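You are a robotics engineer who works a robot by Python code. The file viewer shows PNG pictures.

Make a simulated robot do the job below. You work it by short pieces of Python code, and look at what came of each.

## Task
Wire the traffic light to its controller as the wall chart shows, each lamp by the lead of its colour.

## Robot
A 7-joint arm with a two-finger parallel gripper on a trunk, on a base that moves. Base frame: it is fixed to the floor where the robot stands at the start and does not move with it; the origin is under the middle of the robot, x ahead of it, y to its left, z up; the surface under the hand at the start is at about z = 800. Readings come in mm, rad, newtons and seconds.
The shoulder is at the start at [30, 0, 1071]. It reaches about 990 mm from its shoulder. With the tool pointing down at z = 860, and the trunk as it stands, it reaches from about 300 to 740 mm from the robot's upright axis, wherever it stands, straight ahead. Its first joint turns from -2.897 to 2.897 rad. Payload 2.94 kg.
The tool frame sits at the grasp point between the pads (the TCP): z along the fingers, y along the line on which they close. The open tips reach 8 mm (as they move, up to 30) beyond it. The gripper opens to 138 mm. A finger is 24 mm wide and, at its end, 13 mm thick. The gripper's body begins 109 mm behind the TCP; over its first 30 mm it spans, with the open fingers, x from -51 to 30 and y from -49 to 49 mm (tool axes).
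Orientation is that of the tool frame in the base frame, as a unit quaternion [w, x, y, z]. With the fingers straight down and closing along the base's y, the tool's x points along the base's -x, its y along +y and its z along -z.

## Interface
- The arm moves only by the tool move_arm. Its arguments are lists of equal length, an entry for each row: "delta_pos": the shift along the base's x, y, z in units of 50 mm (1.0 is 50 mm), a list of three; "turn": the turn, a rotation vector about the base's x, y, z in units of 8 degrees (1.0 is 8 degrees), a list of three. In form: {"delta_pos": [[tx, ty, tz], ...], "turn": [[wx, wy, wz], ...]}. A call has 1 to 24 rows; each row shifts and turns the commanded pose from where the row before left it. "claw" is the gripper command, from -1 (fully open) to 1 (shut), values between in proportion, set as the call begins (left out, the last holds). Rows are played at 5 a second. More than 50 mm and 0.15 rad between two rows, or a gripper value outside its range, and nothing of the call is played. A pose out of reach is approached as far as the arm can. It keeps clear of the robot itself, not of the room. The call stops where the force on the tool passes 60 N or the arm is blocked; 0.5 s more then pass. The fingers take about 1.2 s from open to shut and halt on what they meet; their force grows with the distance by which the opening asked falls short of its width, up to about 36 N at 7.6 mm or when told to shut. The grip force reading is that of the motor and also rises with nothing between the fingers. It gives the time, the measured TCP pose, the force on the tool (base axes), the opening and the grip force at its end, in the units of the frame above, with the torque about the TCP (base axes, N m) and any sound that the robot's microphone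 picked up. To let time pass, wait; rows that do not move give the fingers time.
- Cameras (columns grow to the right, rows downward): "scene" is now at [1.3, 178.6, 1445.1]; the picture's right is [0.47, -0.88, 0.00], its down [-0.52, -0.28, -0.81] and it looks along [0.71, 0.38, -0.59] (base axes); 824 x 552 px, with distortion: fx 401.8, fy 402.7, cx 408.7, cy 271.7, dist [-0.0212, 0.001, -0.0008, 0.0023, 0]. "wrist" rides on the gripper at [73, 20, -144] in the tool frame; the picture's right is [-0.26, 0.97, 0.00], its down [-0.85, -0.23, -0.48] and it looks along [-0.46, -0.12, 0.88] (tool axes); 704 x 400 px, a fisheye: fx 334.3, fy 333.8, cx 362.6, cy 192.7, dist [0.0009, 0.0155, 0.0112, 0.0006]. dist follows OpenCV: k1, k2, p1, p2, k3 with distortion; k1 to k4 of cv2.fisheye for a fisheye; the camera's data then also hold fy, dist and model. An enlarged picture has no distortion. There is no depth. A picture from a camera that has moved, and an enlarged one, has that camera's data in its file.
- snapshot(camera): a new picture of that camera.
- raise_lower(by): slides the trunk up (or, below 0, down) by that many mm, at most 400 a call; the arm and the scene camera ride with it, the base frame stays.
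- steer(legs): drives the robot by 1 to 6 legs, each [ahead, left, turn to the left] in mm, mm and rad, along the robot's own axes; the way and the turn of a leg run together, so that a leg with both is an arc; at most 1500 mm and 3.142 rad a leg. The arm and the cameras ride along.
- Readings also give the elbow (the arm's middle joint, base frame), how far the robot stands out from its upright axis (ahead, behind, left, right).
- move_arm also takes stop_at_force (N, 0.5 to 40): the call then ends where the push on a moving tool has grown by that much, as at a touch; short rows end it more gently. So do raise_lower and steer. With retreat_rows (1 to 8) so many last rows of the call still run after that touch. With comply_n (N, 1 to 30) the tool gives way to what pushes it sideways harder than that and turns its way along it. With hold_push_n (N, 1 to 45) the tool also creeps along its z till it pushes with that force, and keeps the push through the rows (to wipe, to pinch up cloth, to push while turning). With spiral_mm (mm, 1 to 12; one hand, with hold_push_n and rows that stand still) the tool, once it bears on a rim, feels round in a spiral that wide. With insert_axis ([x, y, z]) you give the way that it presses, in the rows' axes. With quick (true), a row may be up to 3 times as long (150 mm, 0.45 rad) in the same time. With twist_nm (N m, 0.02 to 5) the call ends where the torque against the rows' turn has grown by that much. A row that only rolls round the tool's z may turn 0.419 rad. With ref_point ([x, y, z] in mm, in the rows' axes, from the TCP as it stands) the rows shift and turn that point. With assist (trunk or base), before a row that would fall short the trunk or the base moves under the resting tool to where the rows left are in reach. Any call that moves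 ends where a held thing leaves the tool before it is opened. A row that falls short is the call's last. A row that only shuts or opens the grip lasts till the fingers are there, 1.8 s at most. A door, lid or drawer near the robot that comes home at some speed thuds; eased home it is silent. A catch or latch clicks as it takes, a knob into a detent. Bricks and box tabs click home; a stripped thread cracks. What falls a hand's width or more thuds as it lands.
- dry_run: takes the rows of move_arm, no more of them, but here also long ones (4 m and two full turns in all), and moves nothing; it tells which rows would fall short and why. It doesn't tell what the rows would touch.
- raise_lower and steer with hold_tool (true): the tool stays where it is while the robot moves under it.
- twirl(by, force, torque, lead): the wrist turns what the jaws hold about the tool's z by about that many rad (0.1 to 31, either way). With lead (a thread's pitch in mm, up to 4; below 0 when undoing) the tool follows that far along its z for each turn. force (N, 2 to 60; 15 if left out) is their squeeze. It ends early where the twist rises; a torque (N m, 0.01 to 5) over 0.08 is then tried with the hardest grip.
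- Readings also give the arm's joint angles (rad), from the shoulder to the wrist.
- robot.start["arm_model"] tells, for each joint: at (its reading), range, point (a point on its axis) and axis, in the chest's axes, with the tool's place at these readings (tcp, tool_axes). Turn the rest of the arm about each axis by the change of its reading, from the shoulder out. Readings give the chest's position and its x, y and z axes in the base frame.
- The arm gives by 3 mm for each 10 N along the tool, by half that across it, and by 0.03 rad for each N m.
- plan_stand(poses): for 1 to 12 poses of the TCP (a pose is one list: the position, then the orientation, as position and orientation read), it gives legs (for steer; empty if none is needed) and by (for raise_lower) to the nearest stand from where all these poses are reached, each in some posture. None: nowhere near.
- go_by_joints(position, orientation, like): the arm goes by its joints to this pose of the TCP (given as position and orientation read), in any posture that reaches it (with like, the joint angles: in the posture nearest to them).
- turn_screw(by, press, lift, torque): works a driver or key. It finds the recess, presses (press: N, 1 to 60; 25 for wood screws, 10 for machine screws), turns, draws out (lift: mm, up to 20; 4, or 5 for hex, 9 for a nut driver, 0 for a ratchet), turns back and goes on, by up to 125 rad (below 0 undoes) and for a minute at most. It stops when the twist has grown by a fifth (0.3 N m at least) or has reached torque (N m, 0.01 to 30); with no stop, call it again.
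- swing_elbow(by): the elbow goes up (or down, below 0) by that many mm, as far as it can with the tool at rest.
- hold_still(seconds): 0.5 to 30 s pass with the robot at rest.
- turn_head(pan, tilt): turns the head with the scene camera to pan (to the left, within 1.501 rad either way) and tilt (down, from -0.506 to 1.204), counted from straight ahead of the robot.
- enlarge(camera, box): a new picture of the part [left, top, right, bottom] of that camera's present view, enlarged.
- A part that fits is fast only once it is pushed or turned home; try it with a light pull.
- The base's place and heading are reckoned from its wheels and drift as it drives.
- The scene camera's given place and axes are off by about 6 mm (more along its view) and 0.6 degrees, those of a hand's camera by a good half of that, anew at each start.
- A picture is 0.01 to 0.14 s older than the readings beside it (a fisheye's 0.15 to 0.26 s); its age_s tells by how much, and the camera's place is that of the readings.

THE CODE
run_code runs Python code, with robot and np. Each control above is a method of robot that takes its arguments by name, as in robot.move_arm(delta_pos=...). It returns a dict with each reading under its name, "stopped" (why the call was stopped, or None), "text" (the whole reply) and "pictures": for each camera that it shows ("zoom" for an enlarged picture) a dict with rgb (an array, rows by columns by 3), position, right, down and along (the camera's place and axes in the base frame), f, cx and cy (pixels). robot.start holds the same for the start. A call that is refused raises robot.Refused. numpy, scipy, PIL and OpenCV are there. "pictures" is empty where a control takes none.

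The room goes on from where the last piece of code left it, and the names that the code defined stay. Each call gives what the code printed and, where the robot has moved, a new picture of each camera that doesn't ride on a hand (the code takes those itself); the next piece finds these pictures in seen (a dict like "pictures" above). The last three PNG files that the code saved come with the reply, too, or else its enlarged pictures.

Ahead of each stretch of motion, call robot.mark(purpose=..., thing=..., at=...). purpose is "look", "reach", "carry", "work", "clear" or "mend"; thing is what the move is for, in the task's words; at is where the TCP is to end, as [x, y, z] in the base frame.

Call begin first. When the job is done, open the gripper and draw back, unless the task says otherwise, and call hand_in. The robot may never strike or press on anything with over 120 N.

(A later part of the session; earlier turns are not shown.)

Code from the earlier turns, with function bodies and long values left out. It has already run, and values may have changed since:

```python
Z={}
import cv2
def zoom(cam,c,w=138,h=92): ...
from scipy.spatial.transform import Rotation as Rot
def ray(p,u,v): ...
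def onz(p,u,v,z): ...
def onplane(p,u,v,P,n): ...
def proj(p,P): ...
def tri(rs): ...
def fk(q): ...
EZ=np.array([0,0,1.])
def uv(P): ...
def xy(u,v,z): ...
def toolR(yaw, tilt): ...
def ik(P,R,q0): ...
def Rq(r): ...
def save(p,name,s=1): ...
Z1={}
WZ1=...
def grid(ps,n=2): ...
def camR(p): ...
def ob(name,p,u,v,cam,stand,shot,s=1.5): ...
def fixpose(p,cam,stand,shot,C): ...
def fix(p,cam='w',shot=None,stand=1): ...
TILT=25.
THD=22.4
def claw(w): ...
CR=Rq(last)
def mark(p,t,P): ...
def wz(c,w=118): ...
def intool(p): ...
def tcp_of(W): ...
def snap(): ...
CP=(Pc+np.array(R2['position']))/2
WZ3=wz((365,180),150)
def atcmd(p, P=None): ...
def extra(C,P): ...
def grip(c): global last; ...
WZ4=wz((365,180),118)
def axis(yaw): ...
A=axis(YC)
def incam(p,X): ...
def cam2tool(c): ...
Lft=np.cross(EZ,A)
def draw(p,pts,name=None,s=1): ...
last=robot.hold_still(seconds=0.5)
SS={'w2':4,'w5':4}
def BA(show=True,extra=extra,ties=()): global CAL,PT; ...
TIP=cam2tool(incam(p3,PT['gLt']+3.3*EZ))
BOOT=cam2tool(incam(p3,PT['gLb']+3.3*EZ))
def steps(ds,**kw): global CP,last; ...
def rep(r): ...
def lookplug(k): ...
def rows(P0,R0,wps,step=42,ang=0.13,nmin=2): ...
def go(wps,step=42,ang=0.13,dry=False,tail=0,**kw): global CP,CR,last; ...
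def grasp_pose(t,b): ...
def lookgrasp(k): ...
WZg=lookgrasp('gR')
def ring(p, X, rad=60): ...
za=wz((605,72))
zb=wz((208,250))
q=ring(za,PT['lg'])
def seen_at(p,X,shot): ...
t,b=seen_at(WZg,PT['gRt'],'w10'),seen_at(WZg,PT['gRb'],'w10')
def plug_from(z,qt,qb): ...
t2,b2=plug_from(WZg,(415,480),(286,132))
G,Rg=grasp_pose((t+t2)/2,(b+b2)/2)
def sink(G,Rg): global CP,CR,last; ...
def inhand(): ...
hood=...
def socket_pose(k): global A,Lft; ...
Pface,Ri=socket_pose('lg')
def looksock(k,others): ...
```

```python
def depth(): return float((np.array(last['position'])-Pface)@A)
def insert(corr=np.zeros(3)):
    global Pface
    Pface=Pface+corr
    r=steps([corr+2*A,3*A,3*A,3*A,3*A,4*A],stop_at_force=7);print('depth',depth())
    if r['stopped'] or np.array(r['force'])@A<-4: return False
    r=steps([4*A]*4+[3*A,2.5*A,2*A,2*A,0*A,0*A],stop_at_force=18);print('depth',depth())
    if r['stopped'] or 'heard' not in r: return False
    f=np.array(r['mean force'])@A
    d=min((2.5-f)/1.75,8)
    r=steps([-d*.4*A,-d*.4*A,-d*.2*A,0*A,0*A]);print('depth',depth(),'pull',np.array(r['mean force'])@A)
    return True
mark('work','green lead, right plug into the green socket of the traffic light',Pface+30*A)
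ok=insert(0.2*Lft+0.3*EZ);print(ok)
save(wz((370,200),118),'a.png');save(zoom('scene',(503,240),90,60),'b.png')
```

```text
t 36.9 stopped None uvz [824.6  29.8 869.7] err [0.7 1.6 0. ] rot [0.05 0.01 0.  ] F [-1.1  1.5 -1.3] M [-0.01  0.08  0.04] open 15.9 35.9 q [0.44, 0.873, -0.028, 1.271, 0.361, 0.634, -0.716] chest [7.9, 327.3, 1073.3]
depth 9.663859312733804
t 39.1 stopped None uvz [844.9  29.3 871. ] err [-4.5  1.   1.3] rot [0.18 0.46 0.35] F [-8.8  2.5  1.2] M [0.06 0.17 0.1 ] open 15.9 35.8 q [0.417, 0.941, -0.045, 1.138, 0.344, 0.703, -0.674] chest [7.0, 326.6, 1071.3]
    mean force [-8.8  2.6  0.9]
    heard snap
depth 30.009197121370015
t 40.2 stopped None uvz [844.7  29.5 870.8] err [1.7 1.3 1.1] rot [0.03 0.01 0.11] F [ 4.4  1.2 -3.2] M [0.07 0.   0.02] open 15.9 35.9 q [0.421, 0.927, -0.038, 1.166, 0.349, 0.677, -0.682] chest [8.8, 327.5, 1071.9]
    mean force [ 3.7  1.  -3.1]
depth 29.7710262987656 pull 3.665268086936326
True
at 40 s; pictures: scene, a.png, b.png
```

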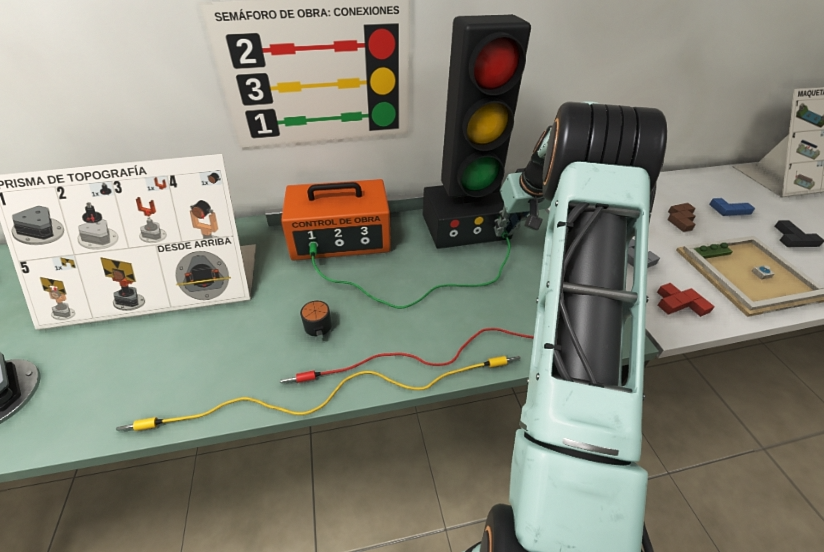

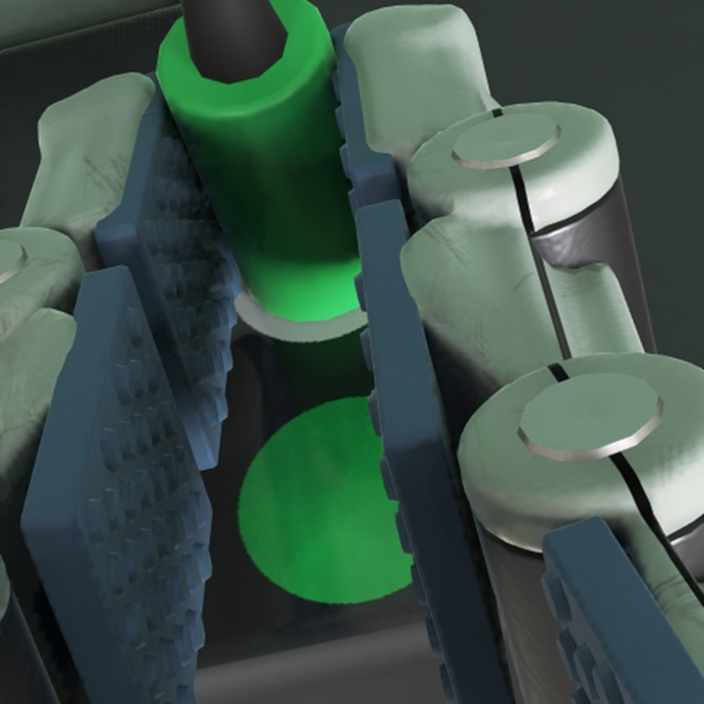

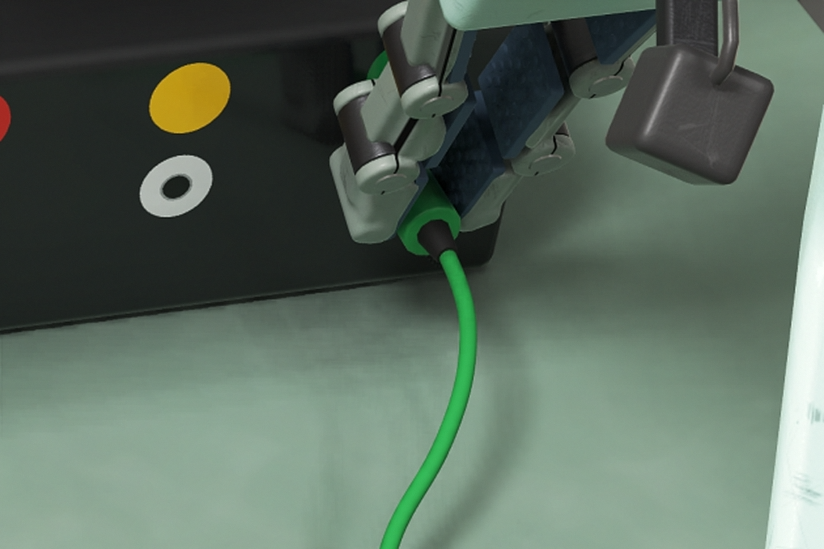

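```python
G,Rg=grasp_pose(PT['rRt'],PT['rRb']);print(uv(G))
back=CP-30*A+40*EZ
mark('clear','green lead, right plug',back)
grip(claw(34))
mark('reach','red lead, right plug',G)
r=go([(back,CR,25),(G+xy(0,15,60),Rg),(G+16*EZ,Rg,22)],tail=1)
WZg=lookgrasp('rR')
```

```text
[590.047 -86.822 831.6  ]
t 41.4 stopped None uvz [845.7  30.1 869.6] err [ 2.7  1.8 -0.1] rot [0.03 0.01 0.11] F [-0.7 -0.1 -0.2] M [ 0.01 -0.04  0.01] open 33.7 0.0 q [0.421, 0.927, -0.04, 1.162, 0.349, 0.684, -0.682] chest [8.3, 327.3, 1071.9]
    mean force [-0.2  0.6 -0.6]
t 45.4 stopped None uvz [589.5 -85.8 848. ] err [-0.6  1.   0.4] rot [ 0.06 -0.04  0.2 ] F [ 0.1  0.4 -1. ] M [-0.01  0.04  0.01] open 33.7 0.2 q [-0.019, 0.831, -0.808, 1.768, 0.426, 0.503, 0.649] chest [8.4, 327.4, 1071.9]
tcp by camera [588.8 -87.  847.9] vs cmd [-1.3 -0.2  0.3] [-0.17 -0.07  0.18]
[array([394.274, 480.189]), array([269.013, 127.503])]
at 45 s; pictures: scene, a.png, w.png
```

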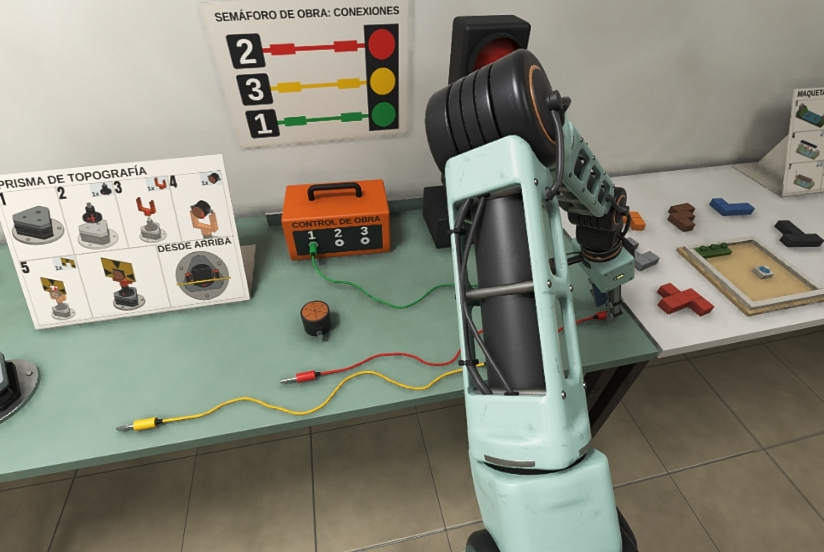

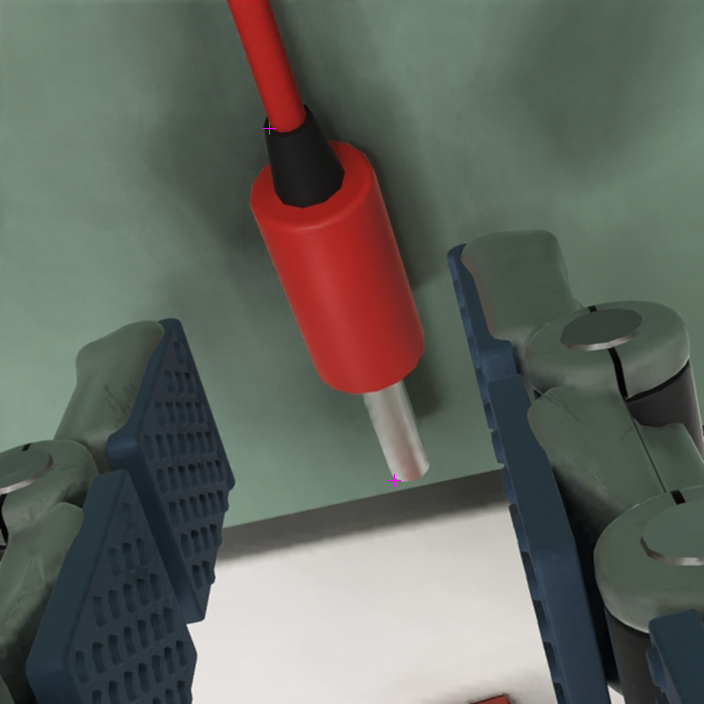

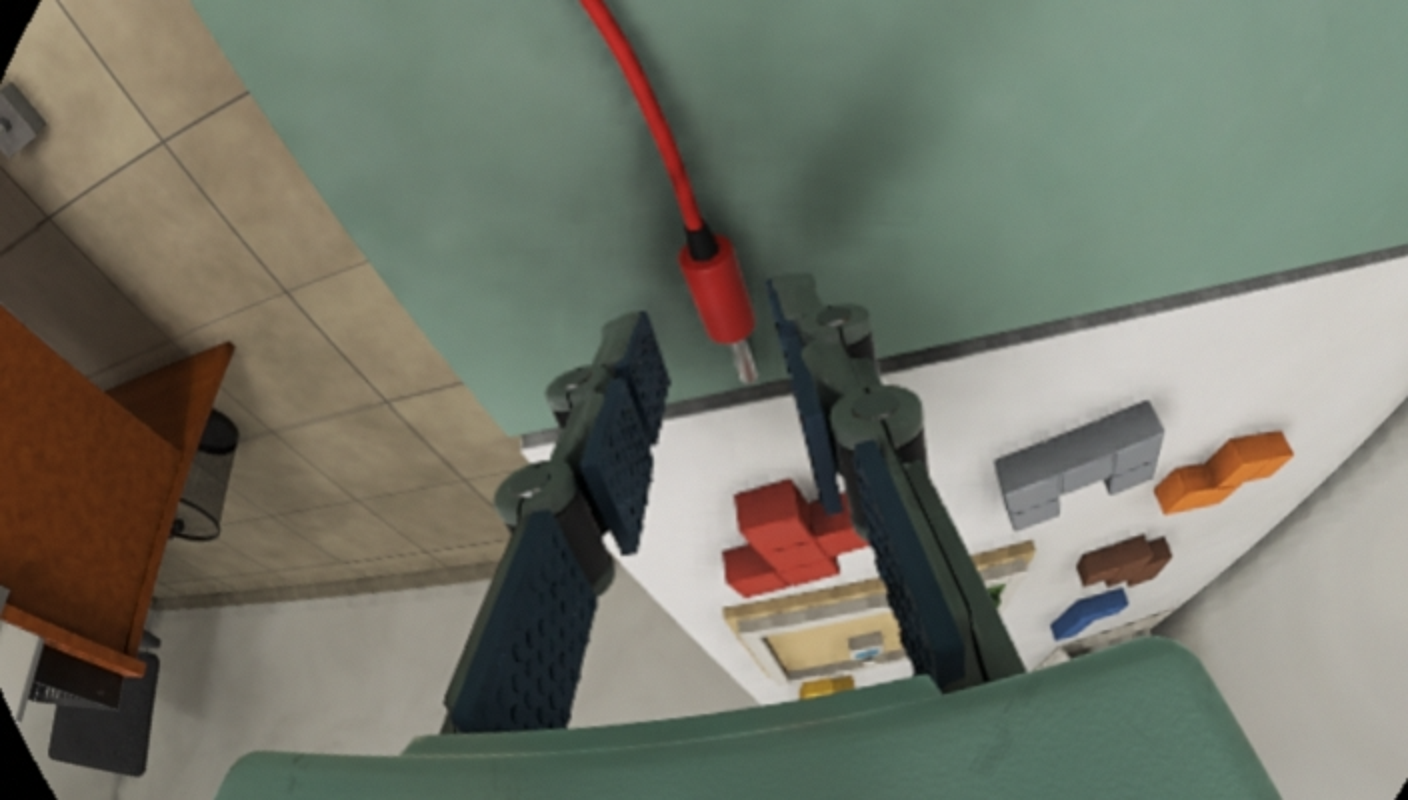

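```python
def plug_from(z,qt,qb,dz=0):
    p=intool(z);out=[]
    for q,zz in((qt,806.4+dz),(qb,806.0+dz)):
        o,d=ray(p,*q);o=CP+CR@o;d=CR@d;out.append(o+d*(zz-o[2])/d[2])
    print('plug',uv(out[0]).round(1),uv(out[1]).round(1),'len',np.linalg.norm(out[0]-out[1]).round(1));return out
def grasp_pose(t,b):
    d=t-b;yaw=np.degrees(np.arctan2(d[1],d[0]));a=axis(yaw)
    G=(t+b)/2-21.9*a;G[2]=831.3
    return G,toolR(yaw,TILT)
G,Rg=grasp_pose(*plug_from(WZg,(411,474),(286,118)));print(uv(G))
assert np.linalg.norm((G-CP)[:2])<5
sink(G,Rg);grip(1);zh=inhand()
```

```text
plug [ 594.8 -143.3  806.4] [591.7 -71.3 806. ] len 72.1
[592.343 -85.42  831.3  ]
t 46.6 stopped None uvz [591.6 -83.2 831.6] err [-0.7  2.2  0.3] rot [ 0.06 -0.04 -0.03] F [ 0.4 -0.5  0.7] M [-0.01  0.02 -0.01] open 33.7 0.0 q [-0.009, 0.859, -0.785, 1.768, 0.44, 0.475, 0.653] chest [8.3, 327.3, 1071.9]
t 47.3 stopped None uvz [591.7 -83.1 831.5] err [-0.7  2.3  0.2] rot [ 0.06 -0.04 -0.03] F [-0.6 -0.3 -0.2] M [ 0.03 -0.01 -0.04] open 15.9 35.6 q [-0.009, 0.859, -0.785, 1.768, 0.44, 0.475, 0.653] chest [8.3, 327.3, 1071.9]
    mean force [-0.2  0.  -0.3]
cell 704 704
at 47 s; pictures: scene, a.png
```

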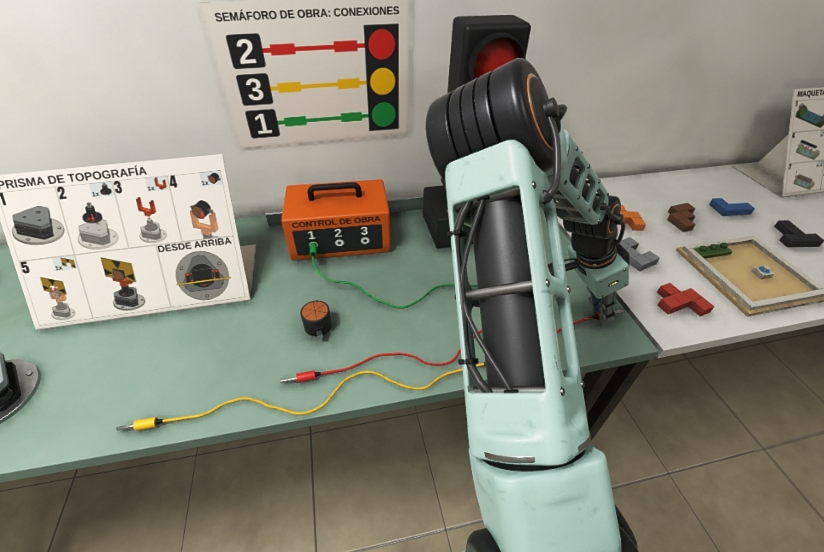

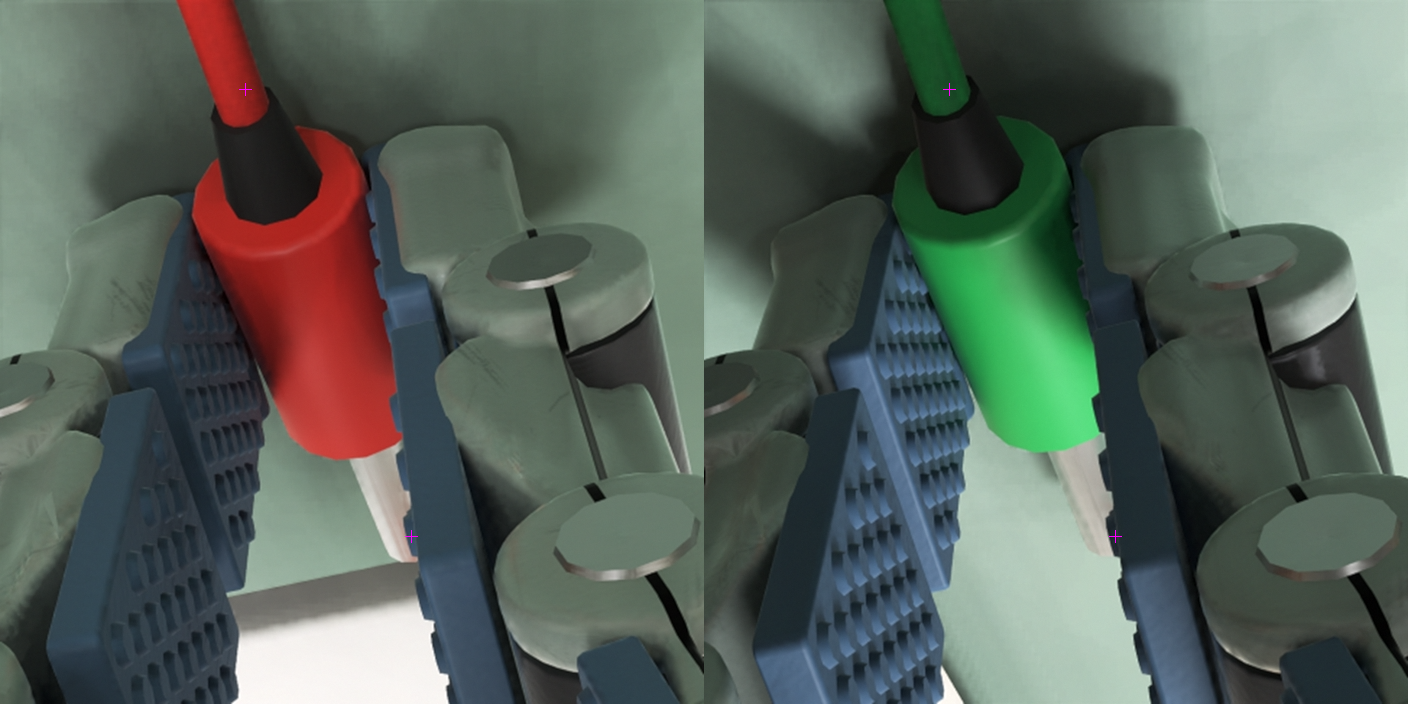

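```python
Pface,Ri=socket_pose('lr');Pface=Pface-1.2*A+0.5*Lft
mark('carry','red lead, right plug to the red socket of the traffic light',Pface+30*A)
r=go([(CP+xy(10,10,45),CR),(Pface-45*A+12*EZ,Ri),(Pface-22*A,Ri,16),(Pface-9*A,Ri,12)],step=28,tail=2)
zs_,found=looksock('lr',['ly','c3','c2'])
save(zoom('scene',(470,240),90,60),'b.png')
```

```text
t 51.6 stopped None uvz [803.  148.9 870.5] err [-0.6  0.4  1.1] rot [-0.07 -0.31 -0.26] F [0.7 0.  0.1] M [ 0.02  0.   -0.01] open 15.9 35.7 q [0.281, 0.712, 0.007, 1.583, 0.274, 0.436, -0.506] chest [8.3, 327.3, 1071.8]
    mean force [ 0.   0.1 -0.2]
tcp by camera [803.4 149.8 870.6] vs cmd [-0.3  1.3  1.2] [ 0.08 -0.35 -0.28]
[array([391.026, 445.073]), array([380.416, 413.811]), array([395.512, 453.876])]
ring [386.7 336.3] expected [378.3 338.8]
ly
ring [288.4 381.5] expected [286.6 374.8]
c3
ring [449.6 379.7] expected [448.1 373.5]
c2
cell 704 704
at 52 s; pictures: scene, a.png, w.png, b.png
```

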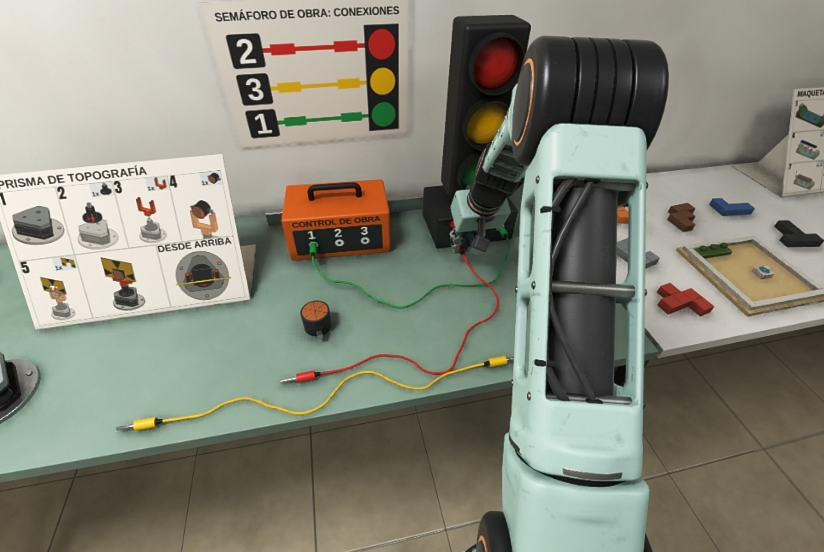

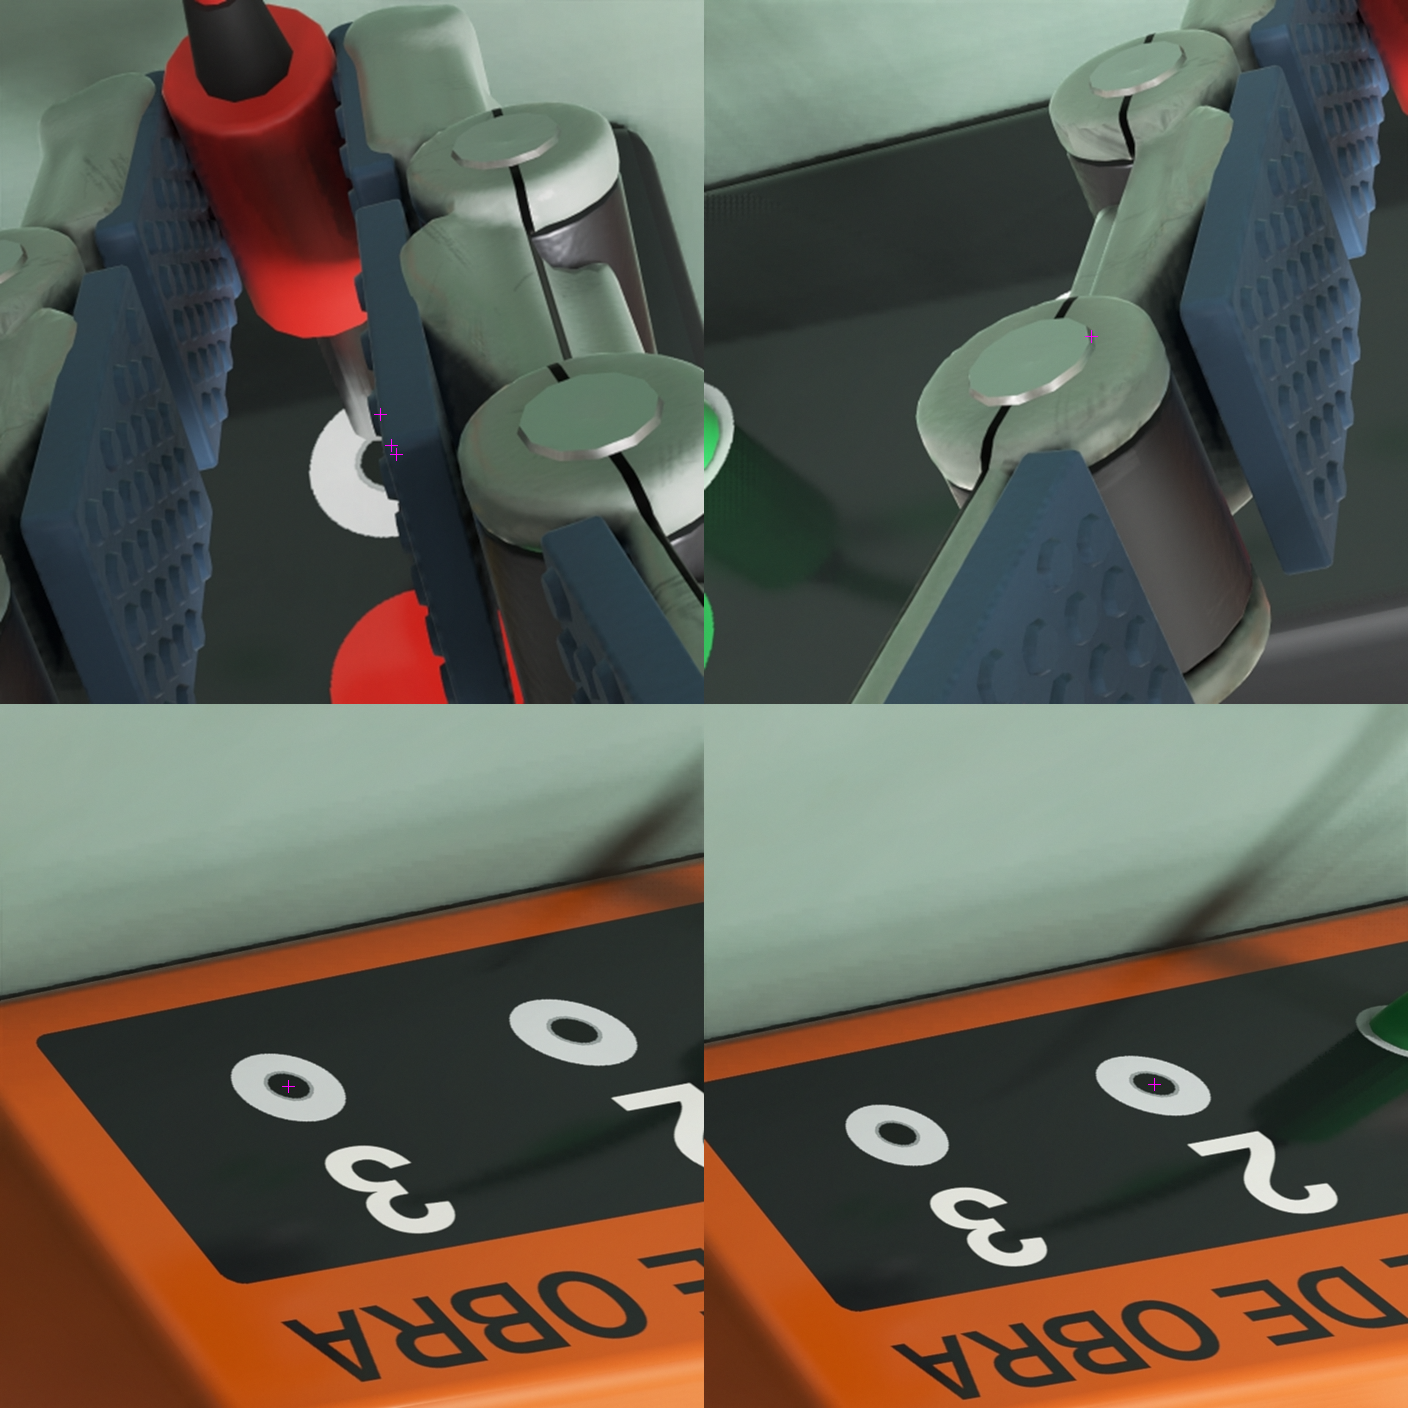

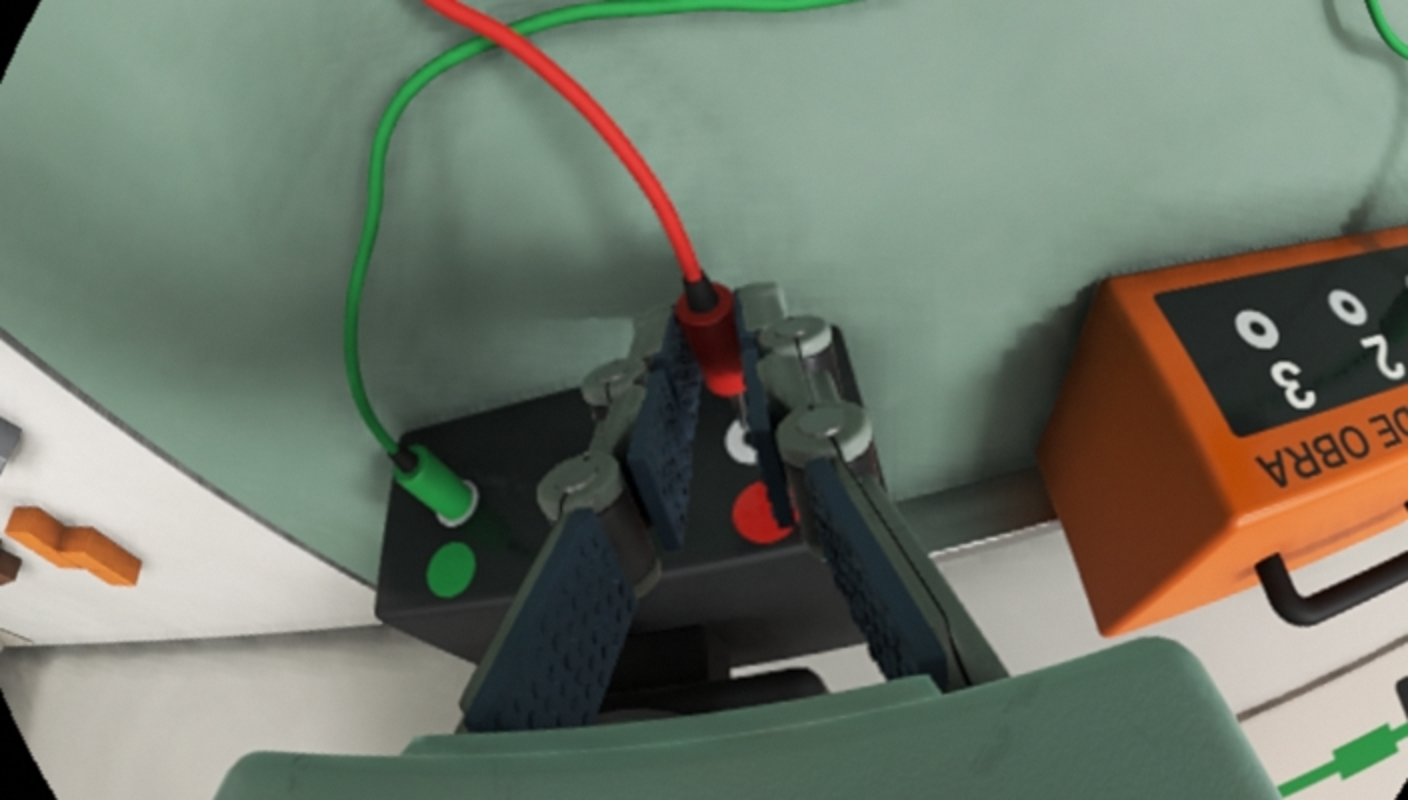

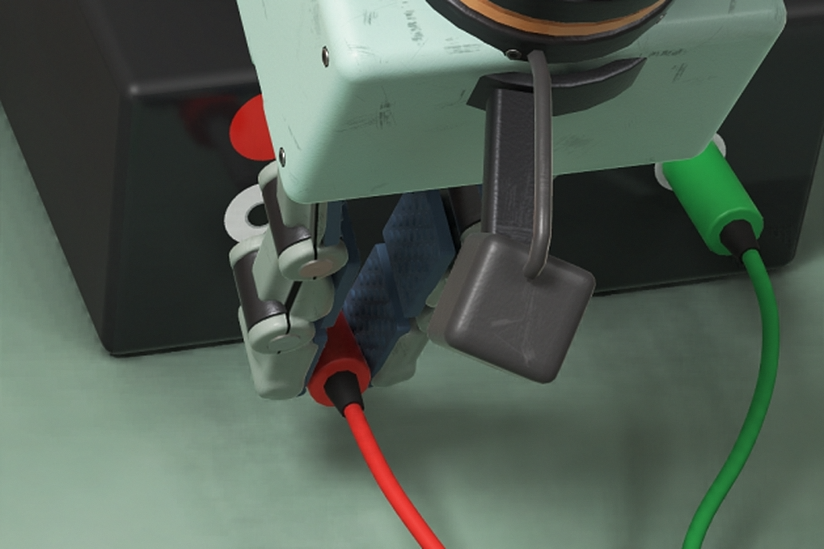

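```python
mark('work','red lead, right plug into the red socket of the traffic light',Pface+30*A)
ok=insert(-0.5*Lft+0.1*EZ);print(ok)
save(wz((370,200),118),'a.png');save(grid([zoom('scene',(470,240),90,60),lookplug('rL')[1],zoom('scene',(460,365))]),'b.png')
```

```text
t 53.3 stopped None uvz [821.  147.8 868.4] err [-0.6 -0.3 -1.1] rot [ 0.1   0.02 -0.24] F [-0.9  0.5 -1.4] M [-0.02  0.09  0.01] open 15.9 36.0 q [0.26, 0.757, -0.009, 1.496, 0.264, 0.48, -0.482] chest [8.4, 327.4, 1071.8]
depth 8.36070980217177
t 55.5 stopped None uvz [841.9 149.1 869.1] err [-5.2  0.9 -0.4] rot [0.14 0.59 0.11] F [-10.4   0.8  -0.1] M [0.03 0.24 0.07] open 15.9 36.1 q [0.241, 0.815, -0.026, 1.382, 0.251, 0.546, -0.454] chest [7.2, 327.1, 1072.0]
    mean force [-10.2   1.   -0.2]
    heard snap
depth 29.347015282278534
t 56.6 stopped None uvz [841.7 149.2 868.7] err [ 1.8  1.  -0.8] rot [ 0.12 -0.23  0.01] F [ 3.7  0.6 -3.5] M [0.03 0.03 0.05] open 15.9 35.7 q [0.248, 0.803, -0.016, 1.408, 0.257, 0.515, -0.464] chest [7.7, 327.9, 1072.1]
    mean force [ 3.8  0.4 -3.4]
depth 29.070253855441596 pull 3.8359639810853454
True
cell 824 549
at 57 s; pictures: scene, a.png, b.png
```

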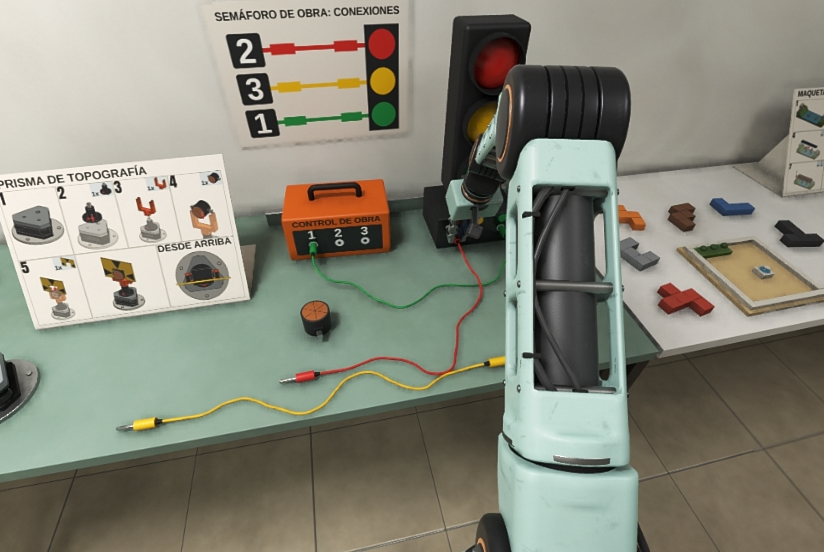

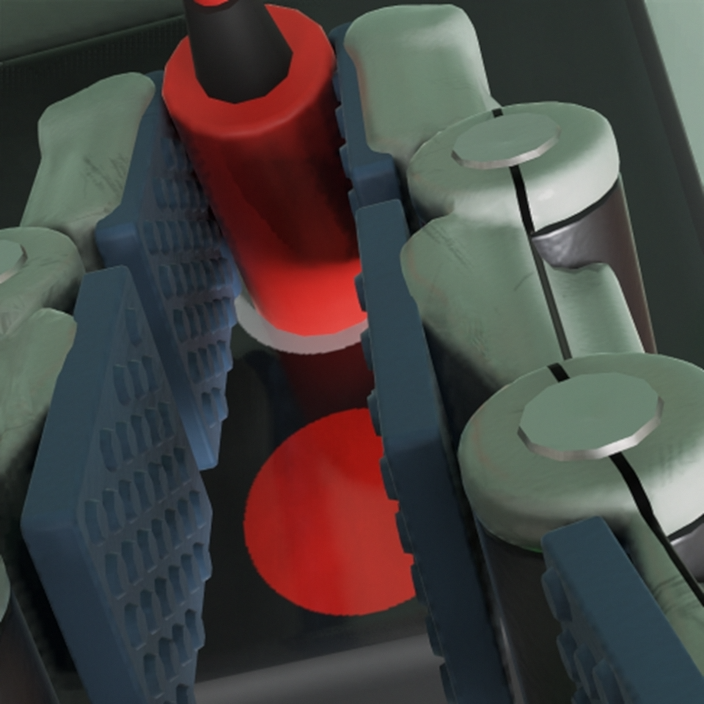

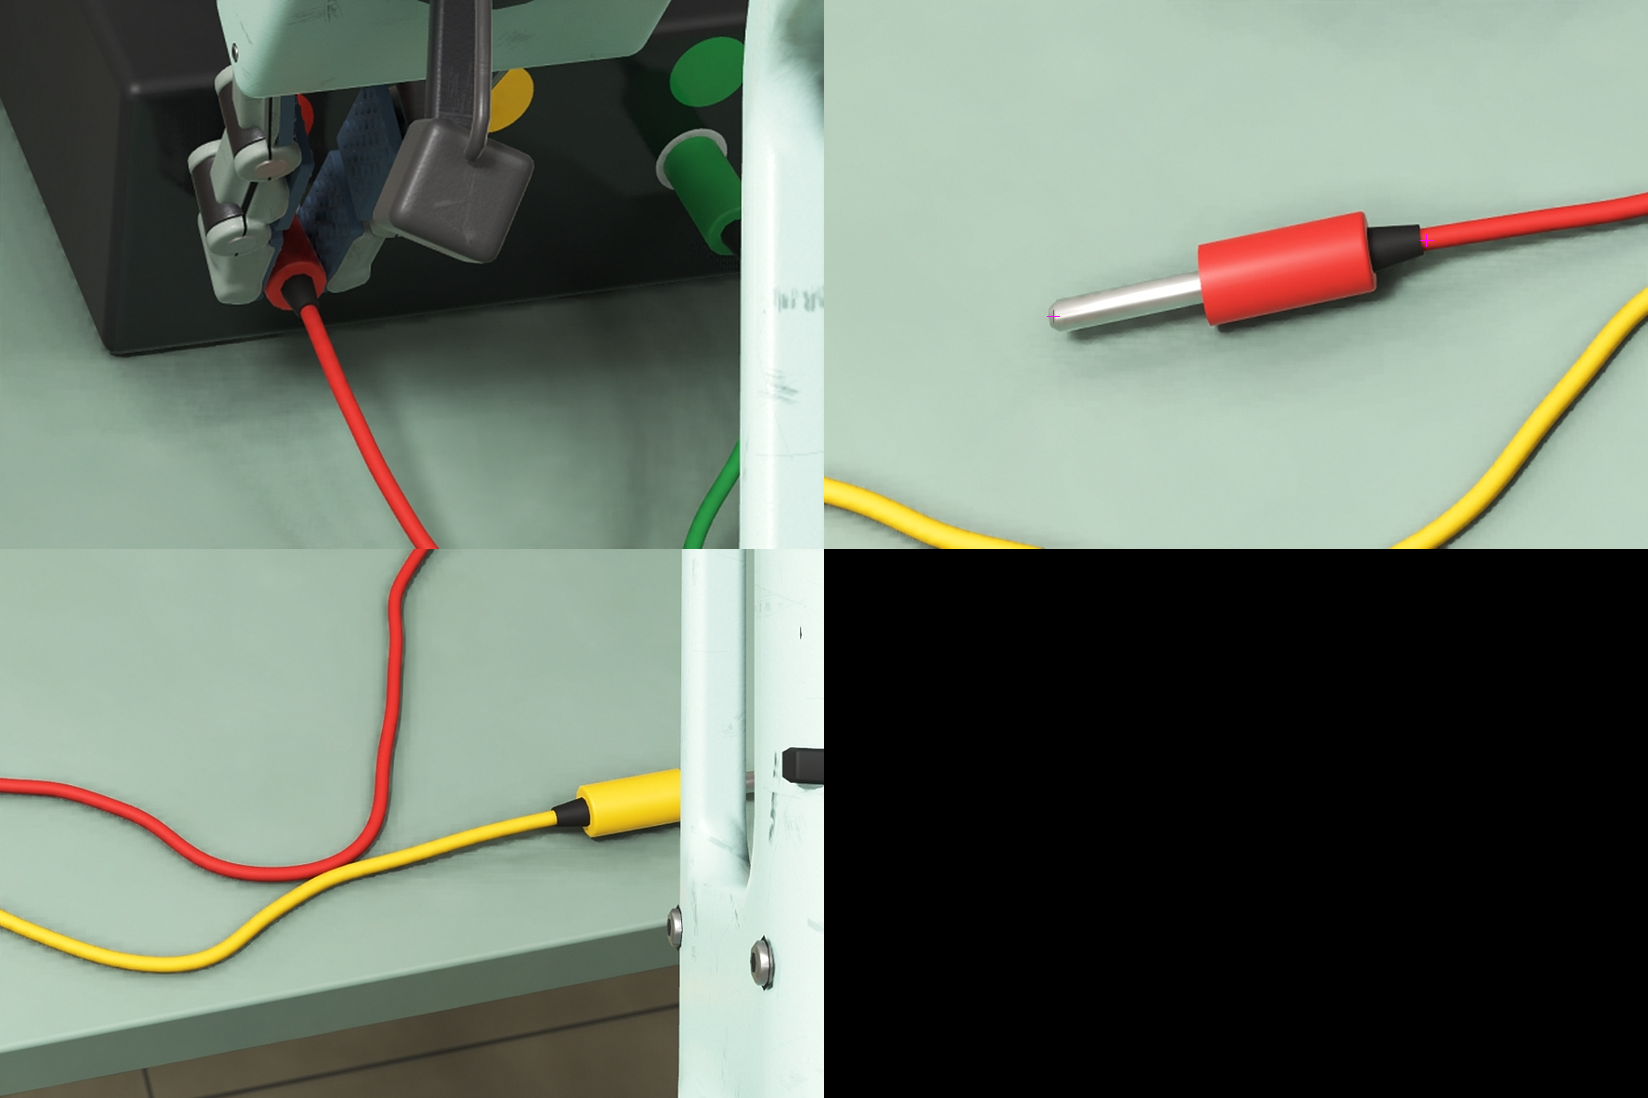

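```python
G,Rg=grasp_pose(PT['rLt'],PT['rLb']);print(uv(G))
back=CP-30*A+40*EZ
mark('clear','red lead, right plug',back)
grip(claw(34))
mark('reach','red lead, left plug',G)
r=go([(back,CR,25),(G+xy(0,-25,62),Rg),(G+16*EZ,Rg,22)],tail=1)
WZg=lookgrasp('rL')
```

```text
[563.33  498.813 831.3  ]
t 58.0 stopped None uvz [841.9 149.1 869. ] err [ 2.   1.  -0.5] rot [ 0.12 -0.23  0.01] F [-0.8 -0.2  0.2] M [ 0.01 -0.01  0.01] open 33.6 0.0 q [0.246, 0.806, -0.019, 1.401, 0.255, 0.522, -0.461] chest [8.0, 328.1, 1072.2]
    mean force [-0.1  0.1 -0.3]
t 62.2 stopped None uvz [562.7 500.2 847.3] err [-0.7  1.4  0. ] rot [-0.16 -0.09 -0.19] F [0.  0.1 1. ] M [-0.01  0.02 -0.01] open 33.6 0.1 q [0.361, 0.602, 0.688, 2.091, 0.126, 0.489, -1.511] chest [7.9, 328.1, 1072.2]
tcp by camera [563.2 501.6 848.5] vs cmd [-0.2  2.8  1.2] [-0.07 -0.01 -0.35]
[array([399.879, 488.303]), array([270.385, 136.689])]
at 62 s; pictures: scene, a.png, w.png
```

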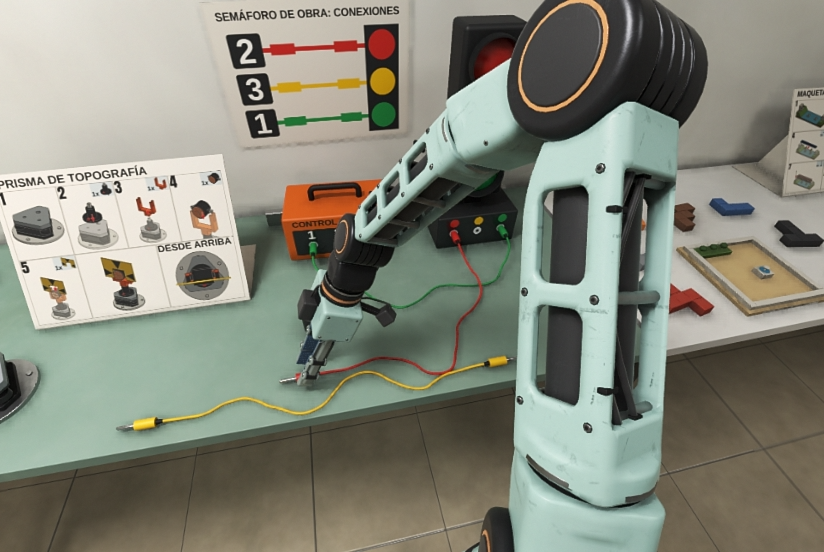

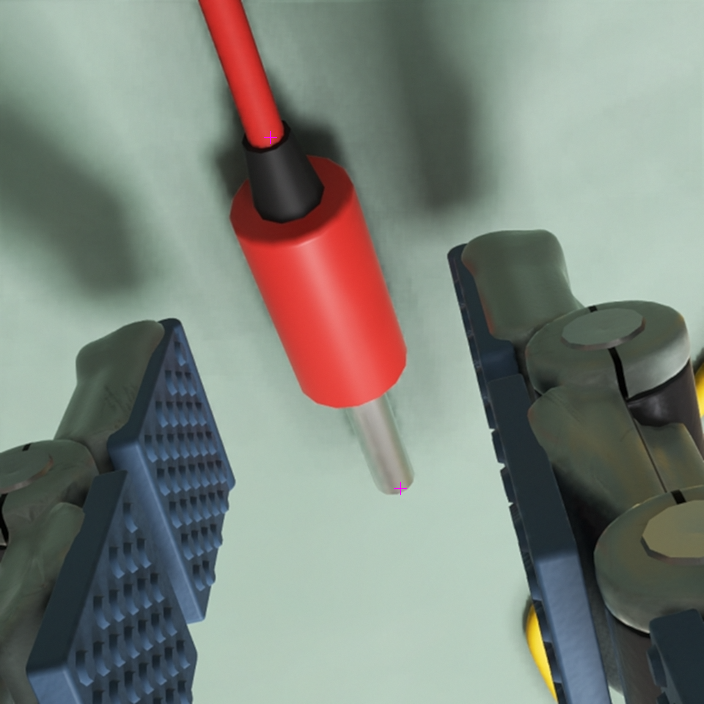

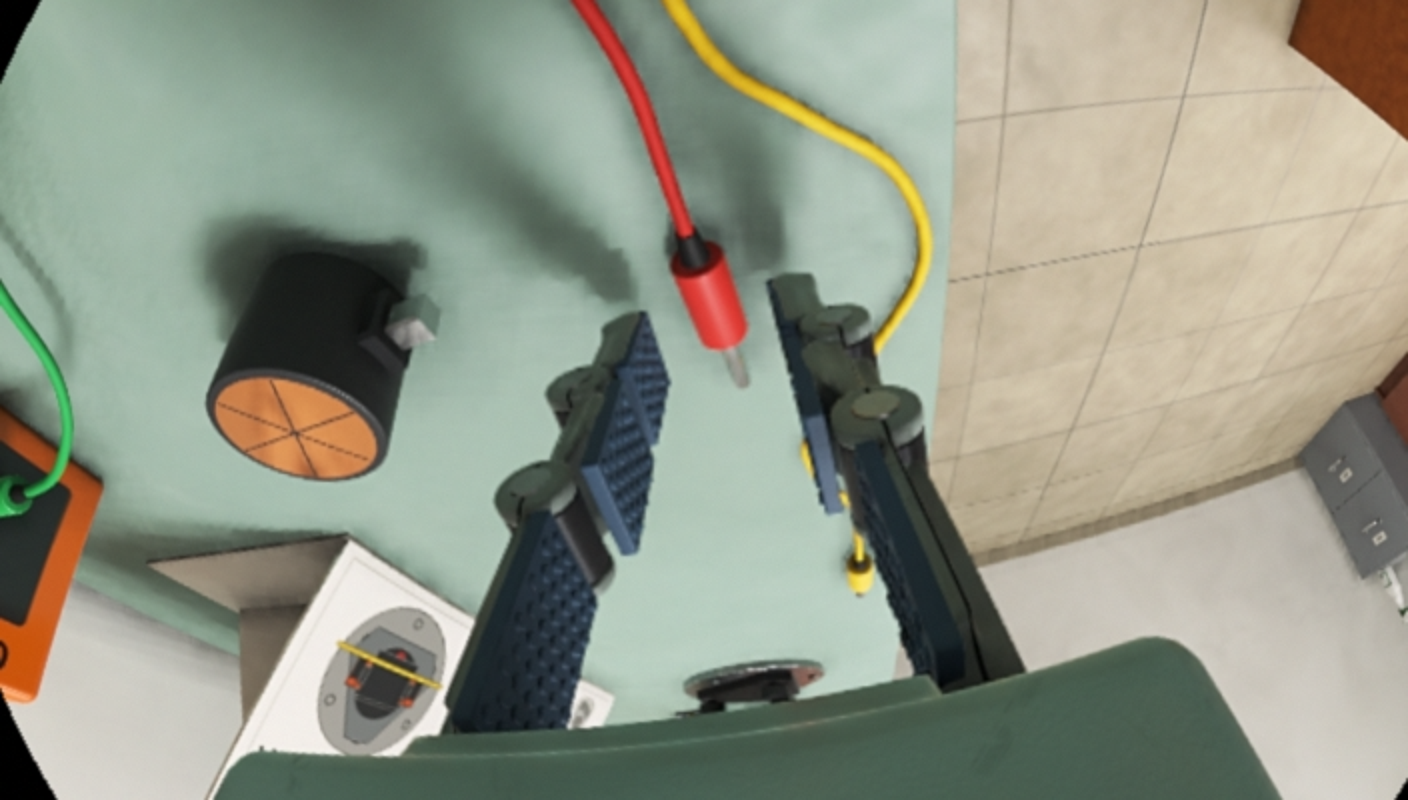

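```python
G,Rg=grasp_pose(*plug_from(WZg,(396,486),(267,136)));print(uv(G))
assert np.linalg.norm((G-CP)[:2])<5
sink(G,Rg);grip(1);zh=inhand()
```

```text
plug [560.6 557.1 806.4] [564.5 485.  806. ] len 72.3
[563.77  499.188 831.3  ]
t 64.0 stopped stopped in row 5: the force on the tool changed by as much as was asked; the commanded pose now lies on the row's line, as far along as the tool got uvz [565.8 498.8 831.6] err [ 2.  -0.4  0.3] rot [-0.23 -0.09  0.01] F [0.4 0.3 2.6] M [-0.03  0.02  0.02] open 33.6 0.1 q [0.346, 0.644, 0.668, 2.084, 0.106, 0.461, -1.52] chest [7.9, 328.1, 1072.2]
    stopped in row 5 the force on the tool changed by as much as was asked; the commanded pose now lies on the row's line, as far along as the tool got
Traceback (most recent call last):
  File "code37", line 4, in <module>
    sink(G,Rg);grip(1);zh=inhand()
    ~~~~^^^^^^
  File "code29", line 24, in sink
    if r['stopped']: CP=np.array(r['position']);raise RuntimeError(r['stopped'])
                                                ^^^^^^^^^^^^^^^^^^^^^^^^^^^^^^^^
RuntimeError: stopped in row 5: the force on the tool changed by as much as was asked; the commanded pose now lies on the row's line, as far along as the tool got
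at 64 s; pictures: scene
```

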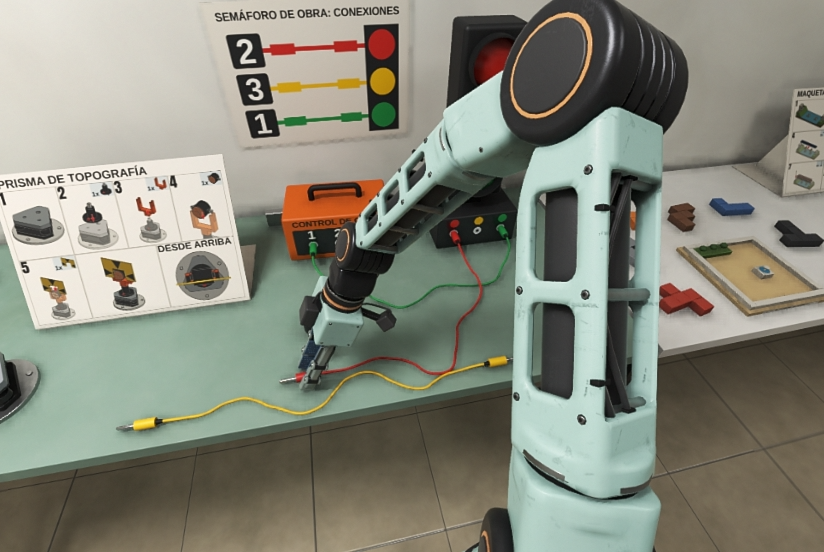

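```python
W=snap();save(grid([wz((365,180),150),WZ3]),'a.png');save(zoom('scene',(305,375),90,60),'b.png')
```

```text
tcp by camera [565.6 499.5 833. ] vs cmd [-0.2  0.7  1.4] [-0.07 -0.13  0.06]
cell 704 704
at 64 s; pictures: a.png, b.png
```

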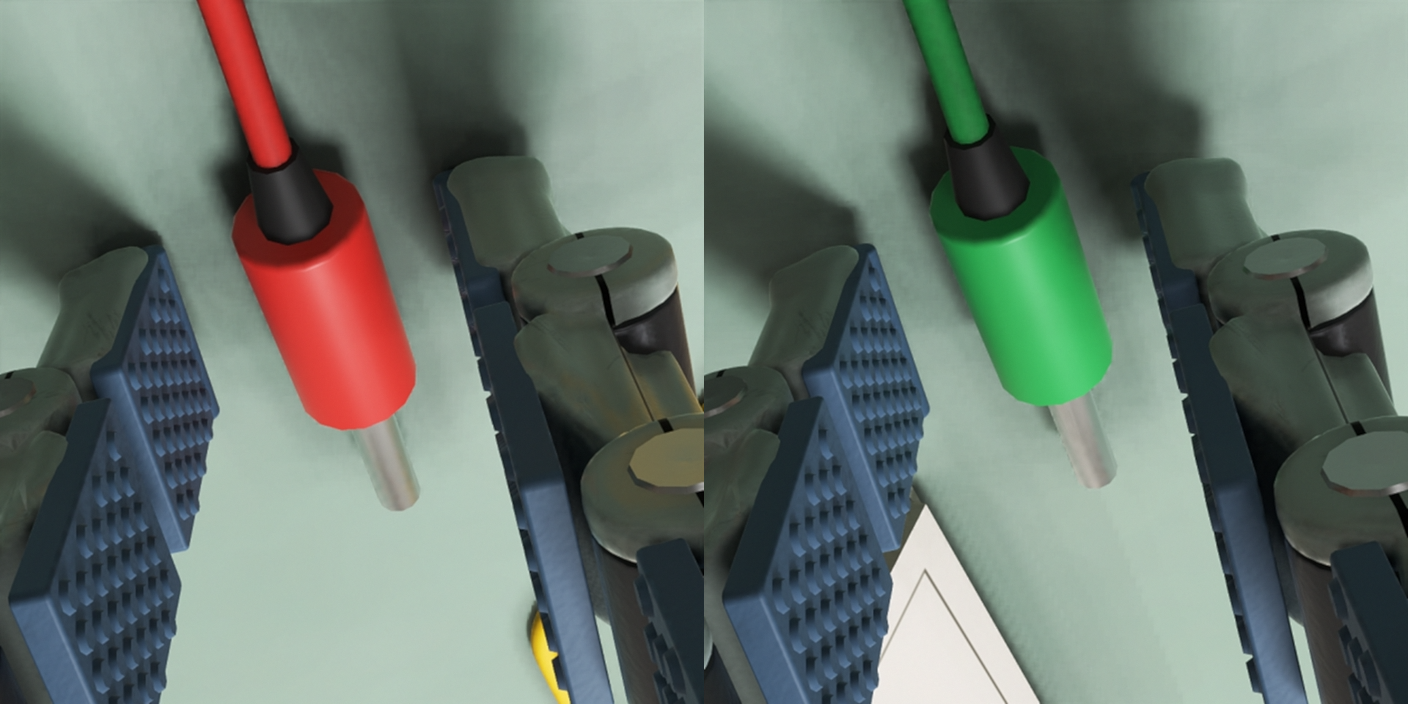

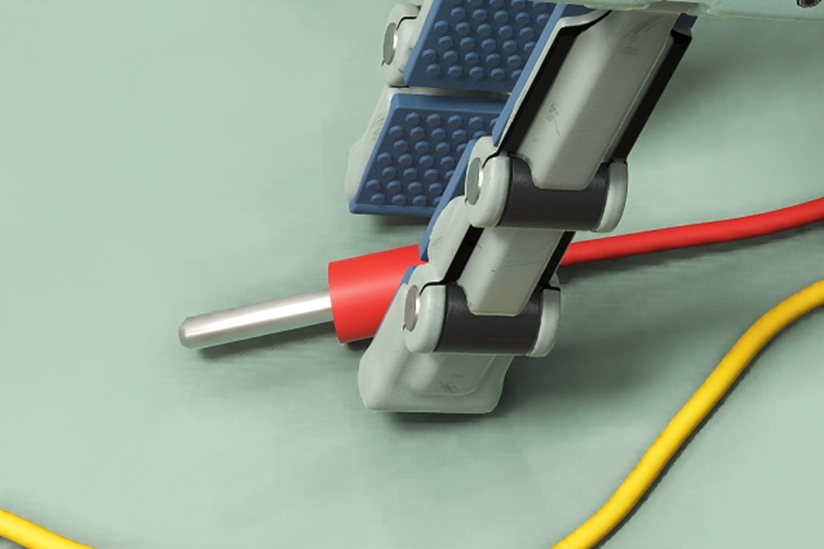

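```python
CP=G.copy();CP[2]=831.6
r=steps([1.1*EZ]+[0*EZ]*4,claw=1);zh=inhand()
```

```text
t 65.1 stopped None uvz [565.5 499.2 834.5] err [ 1.7 -0.   1.8] rot [-0.12 -0.05  0.11] F [-0.  -0.1 -0.4] M [0.05 0.03 0.01] open 15.9 35.6 q [0.347, 0.641, 0.67, 2.084, 0.108, 0.464, -1.518] chest [8.0, 328.2, 1072.2]
    mean force [0.2 0.1 0.2]
cell 704 704
at 65 s; pictures: scene, a.png
```

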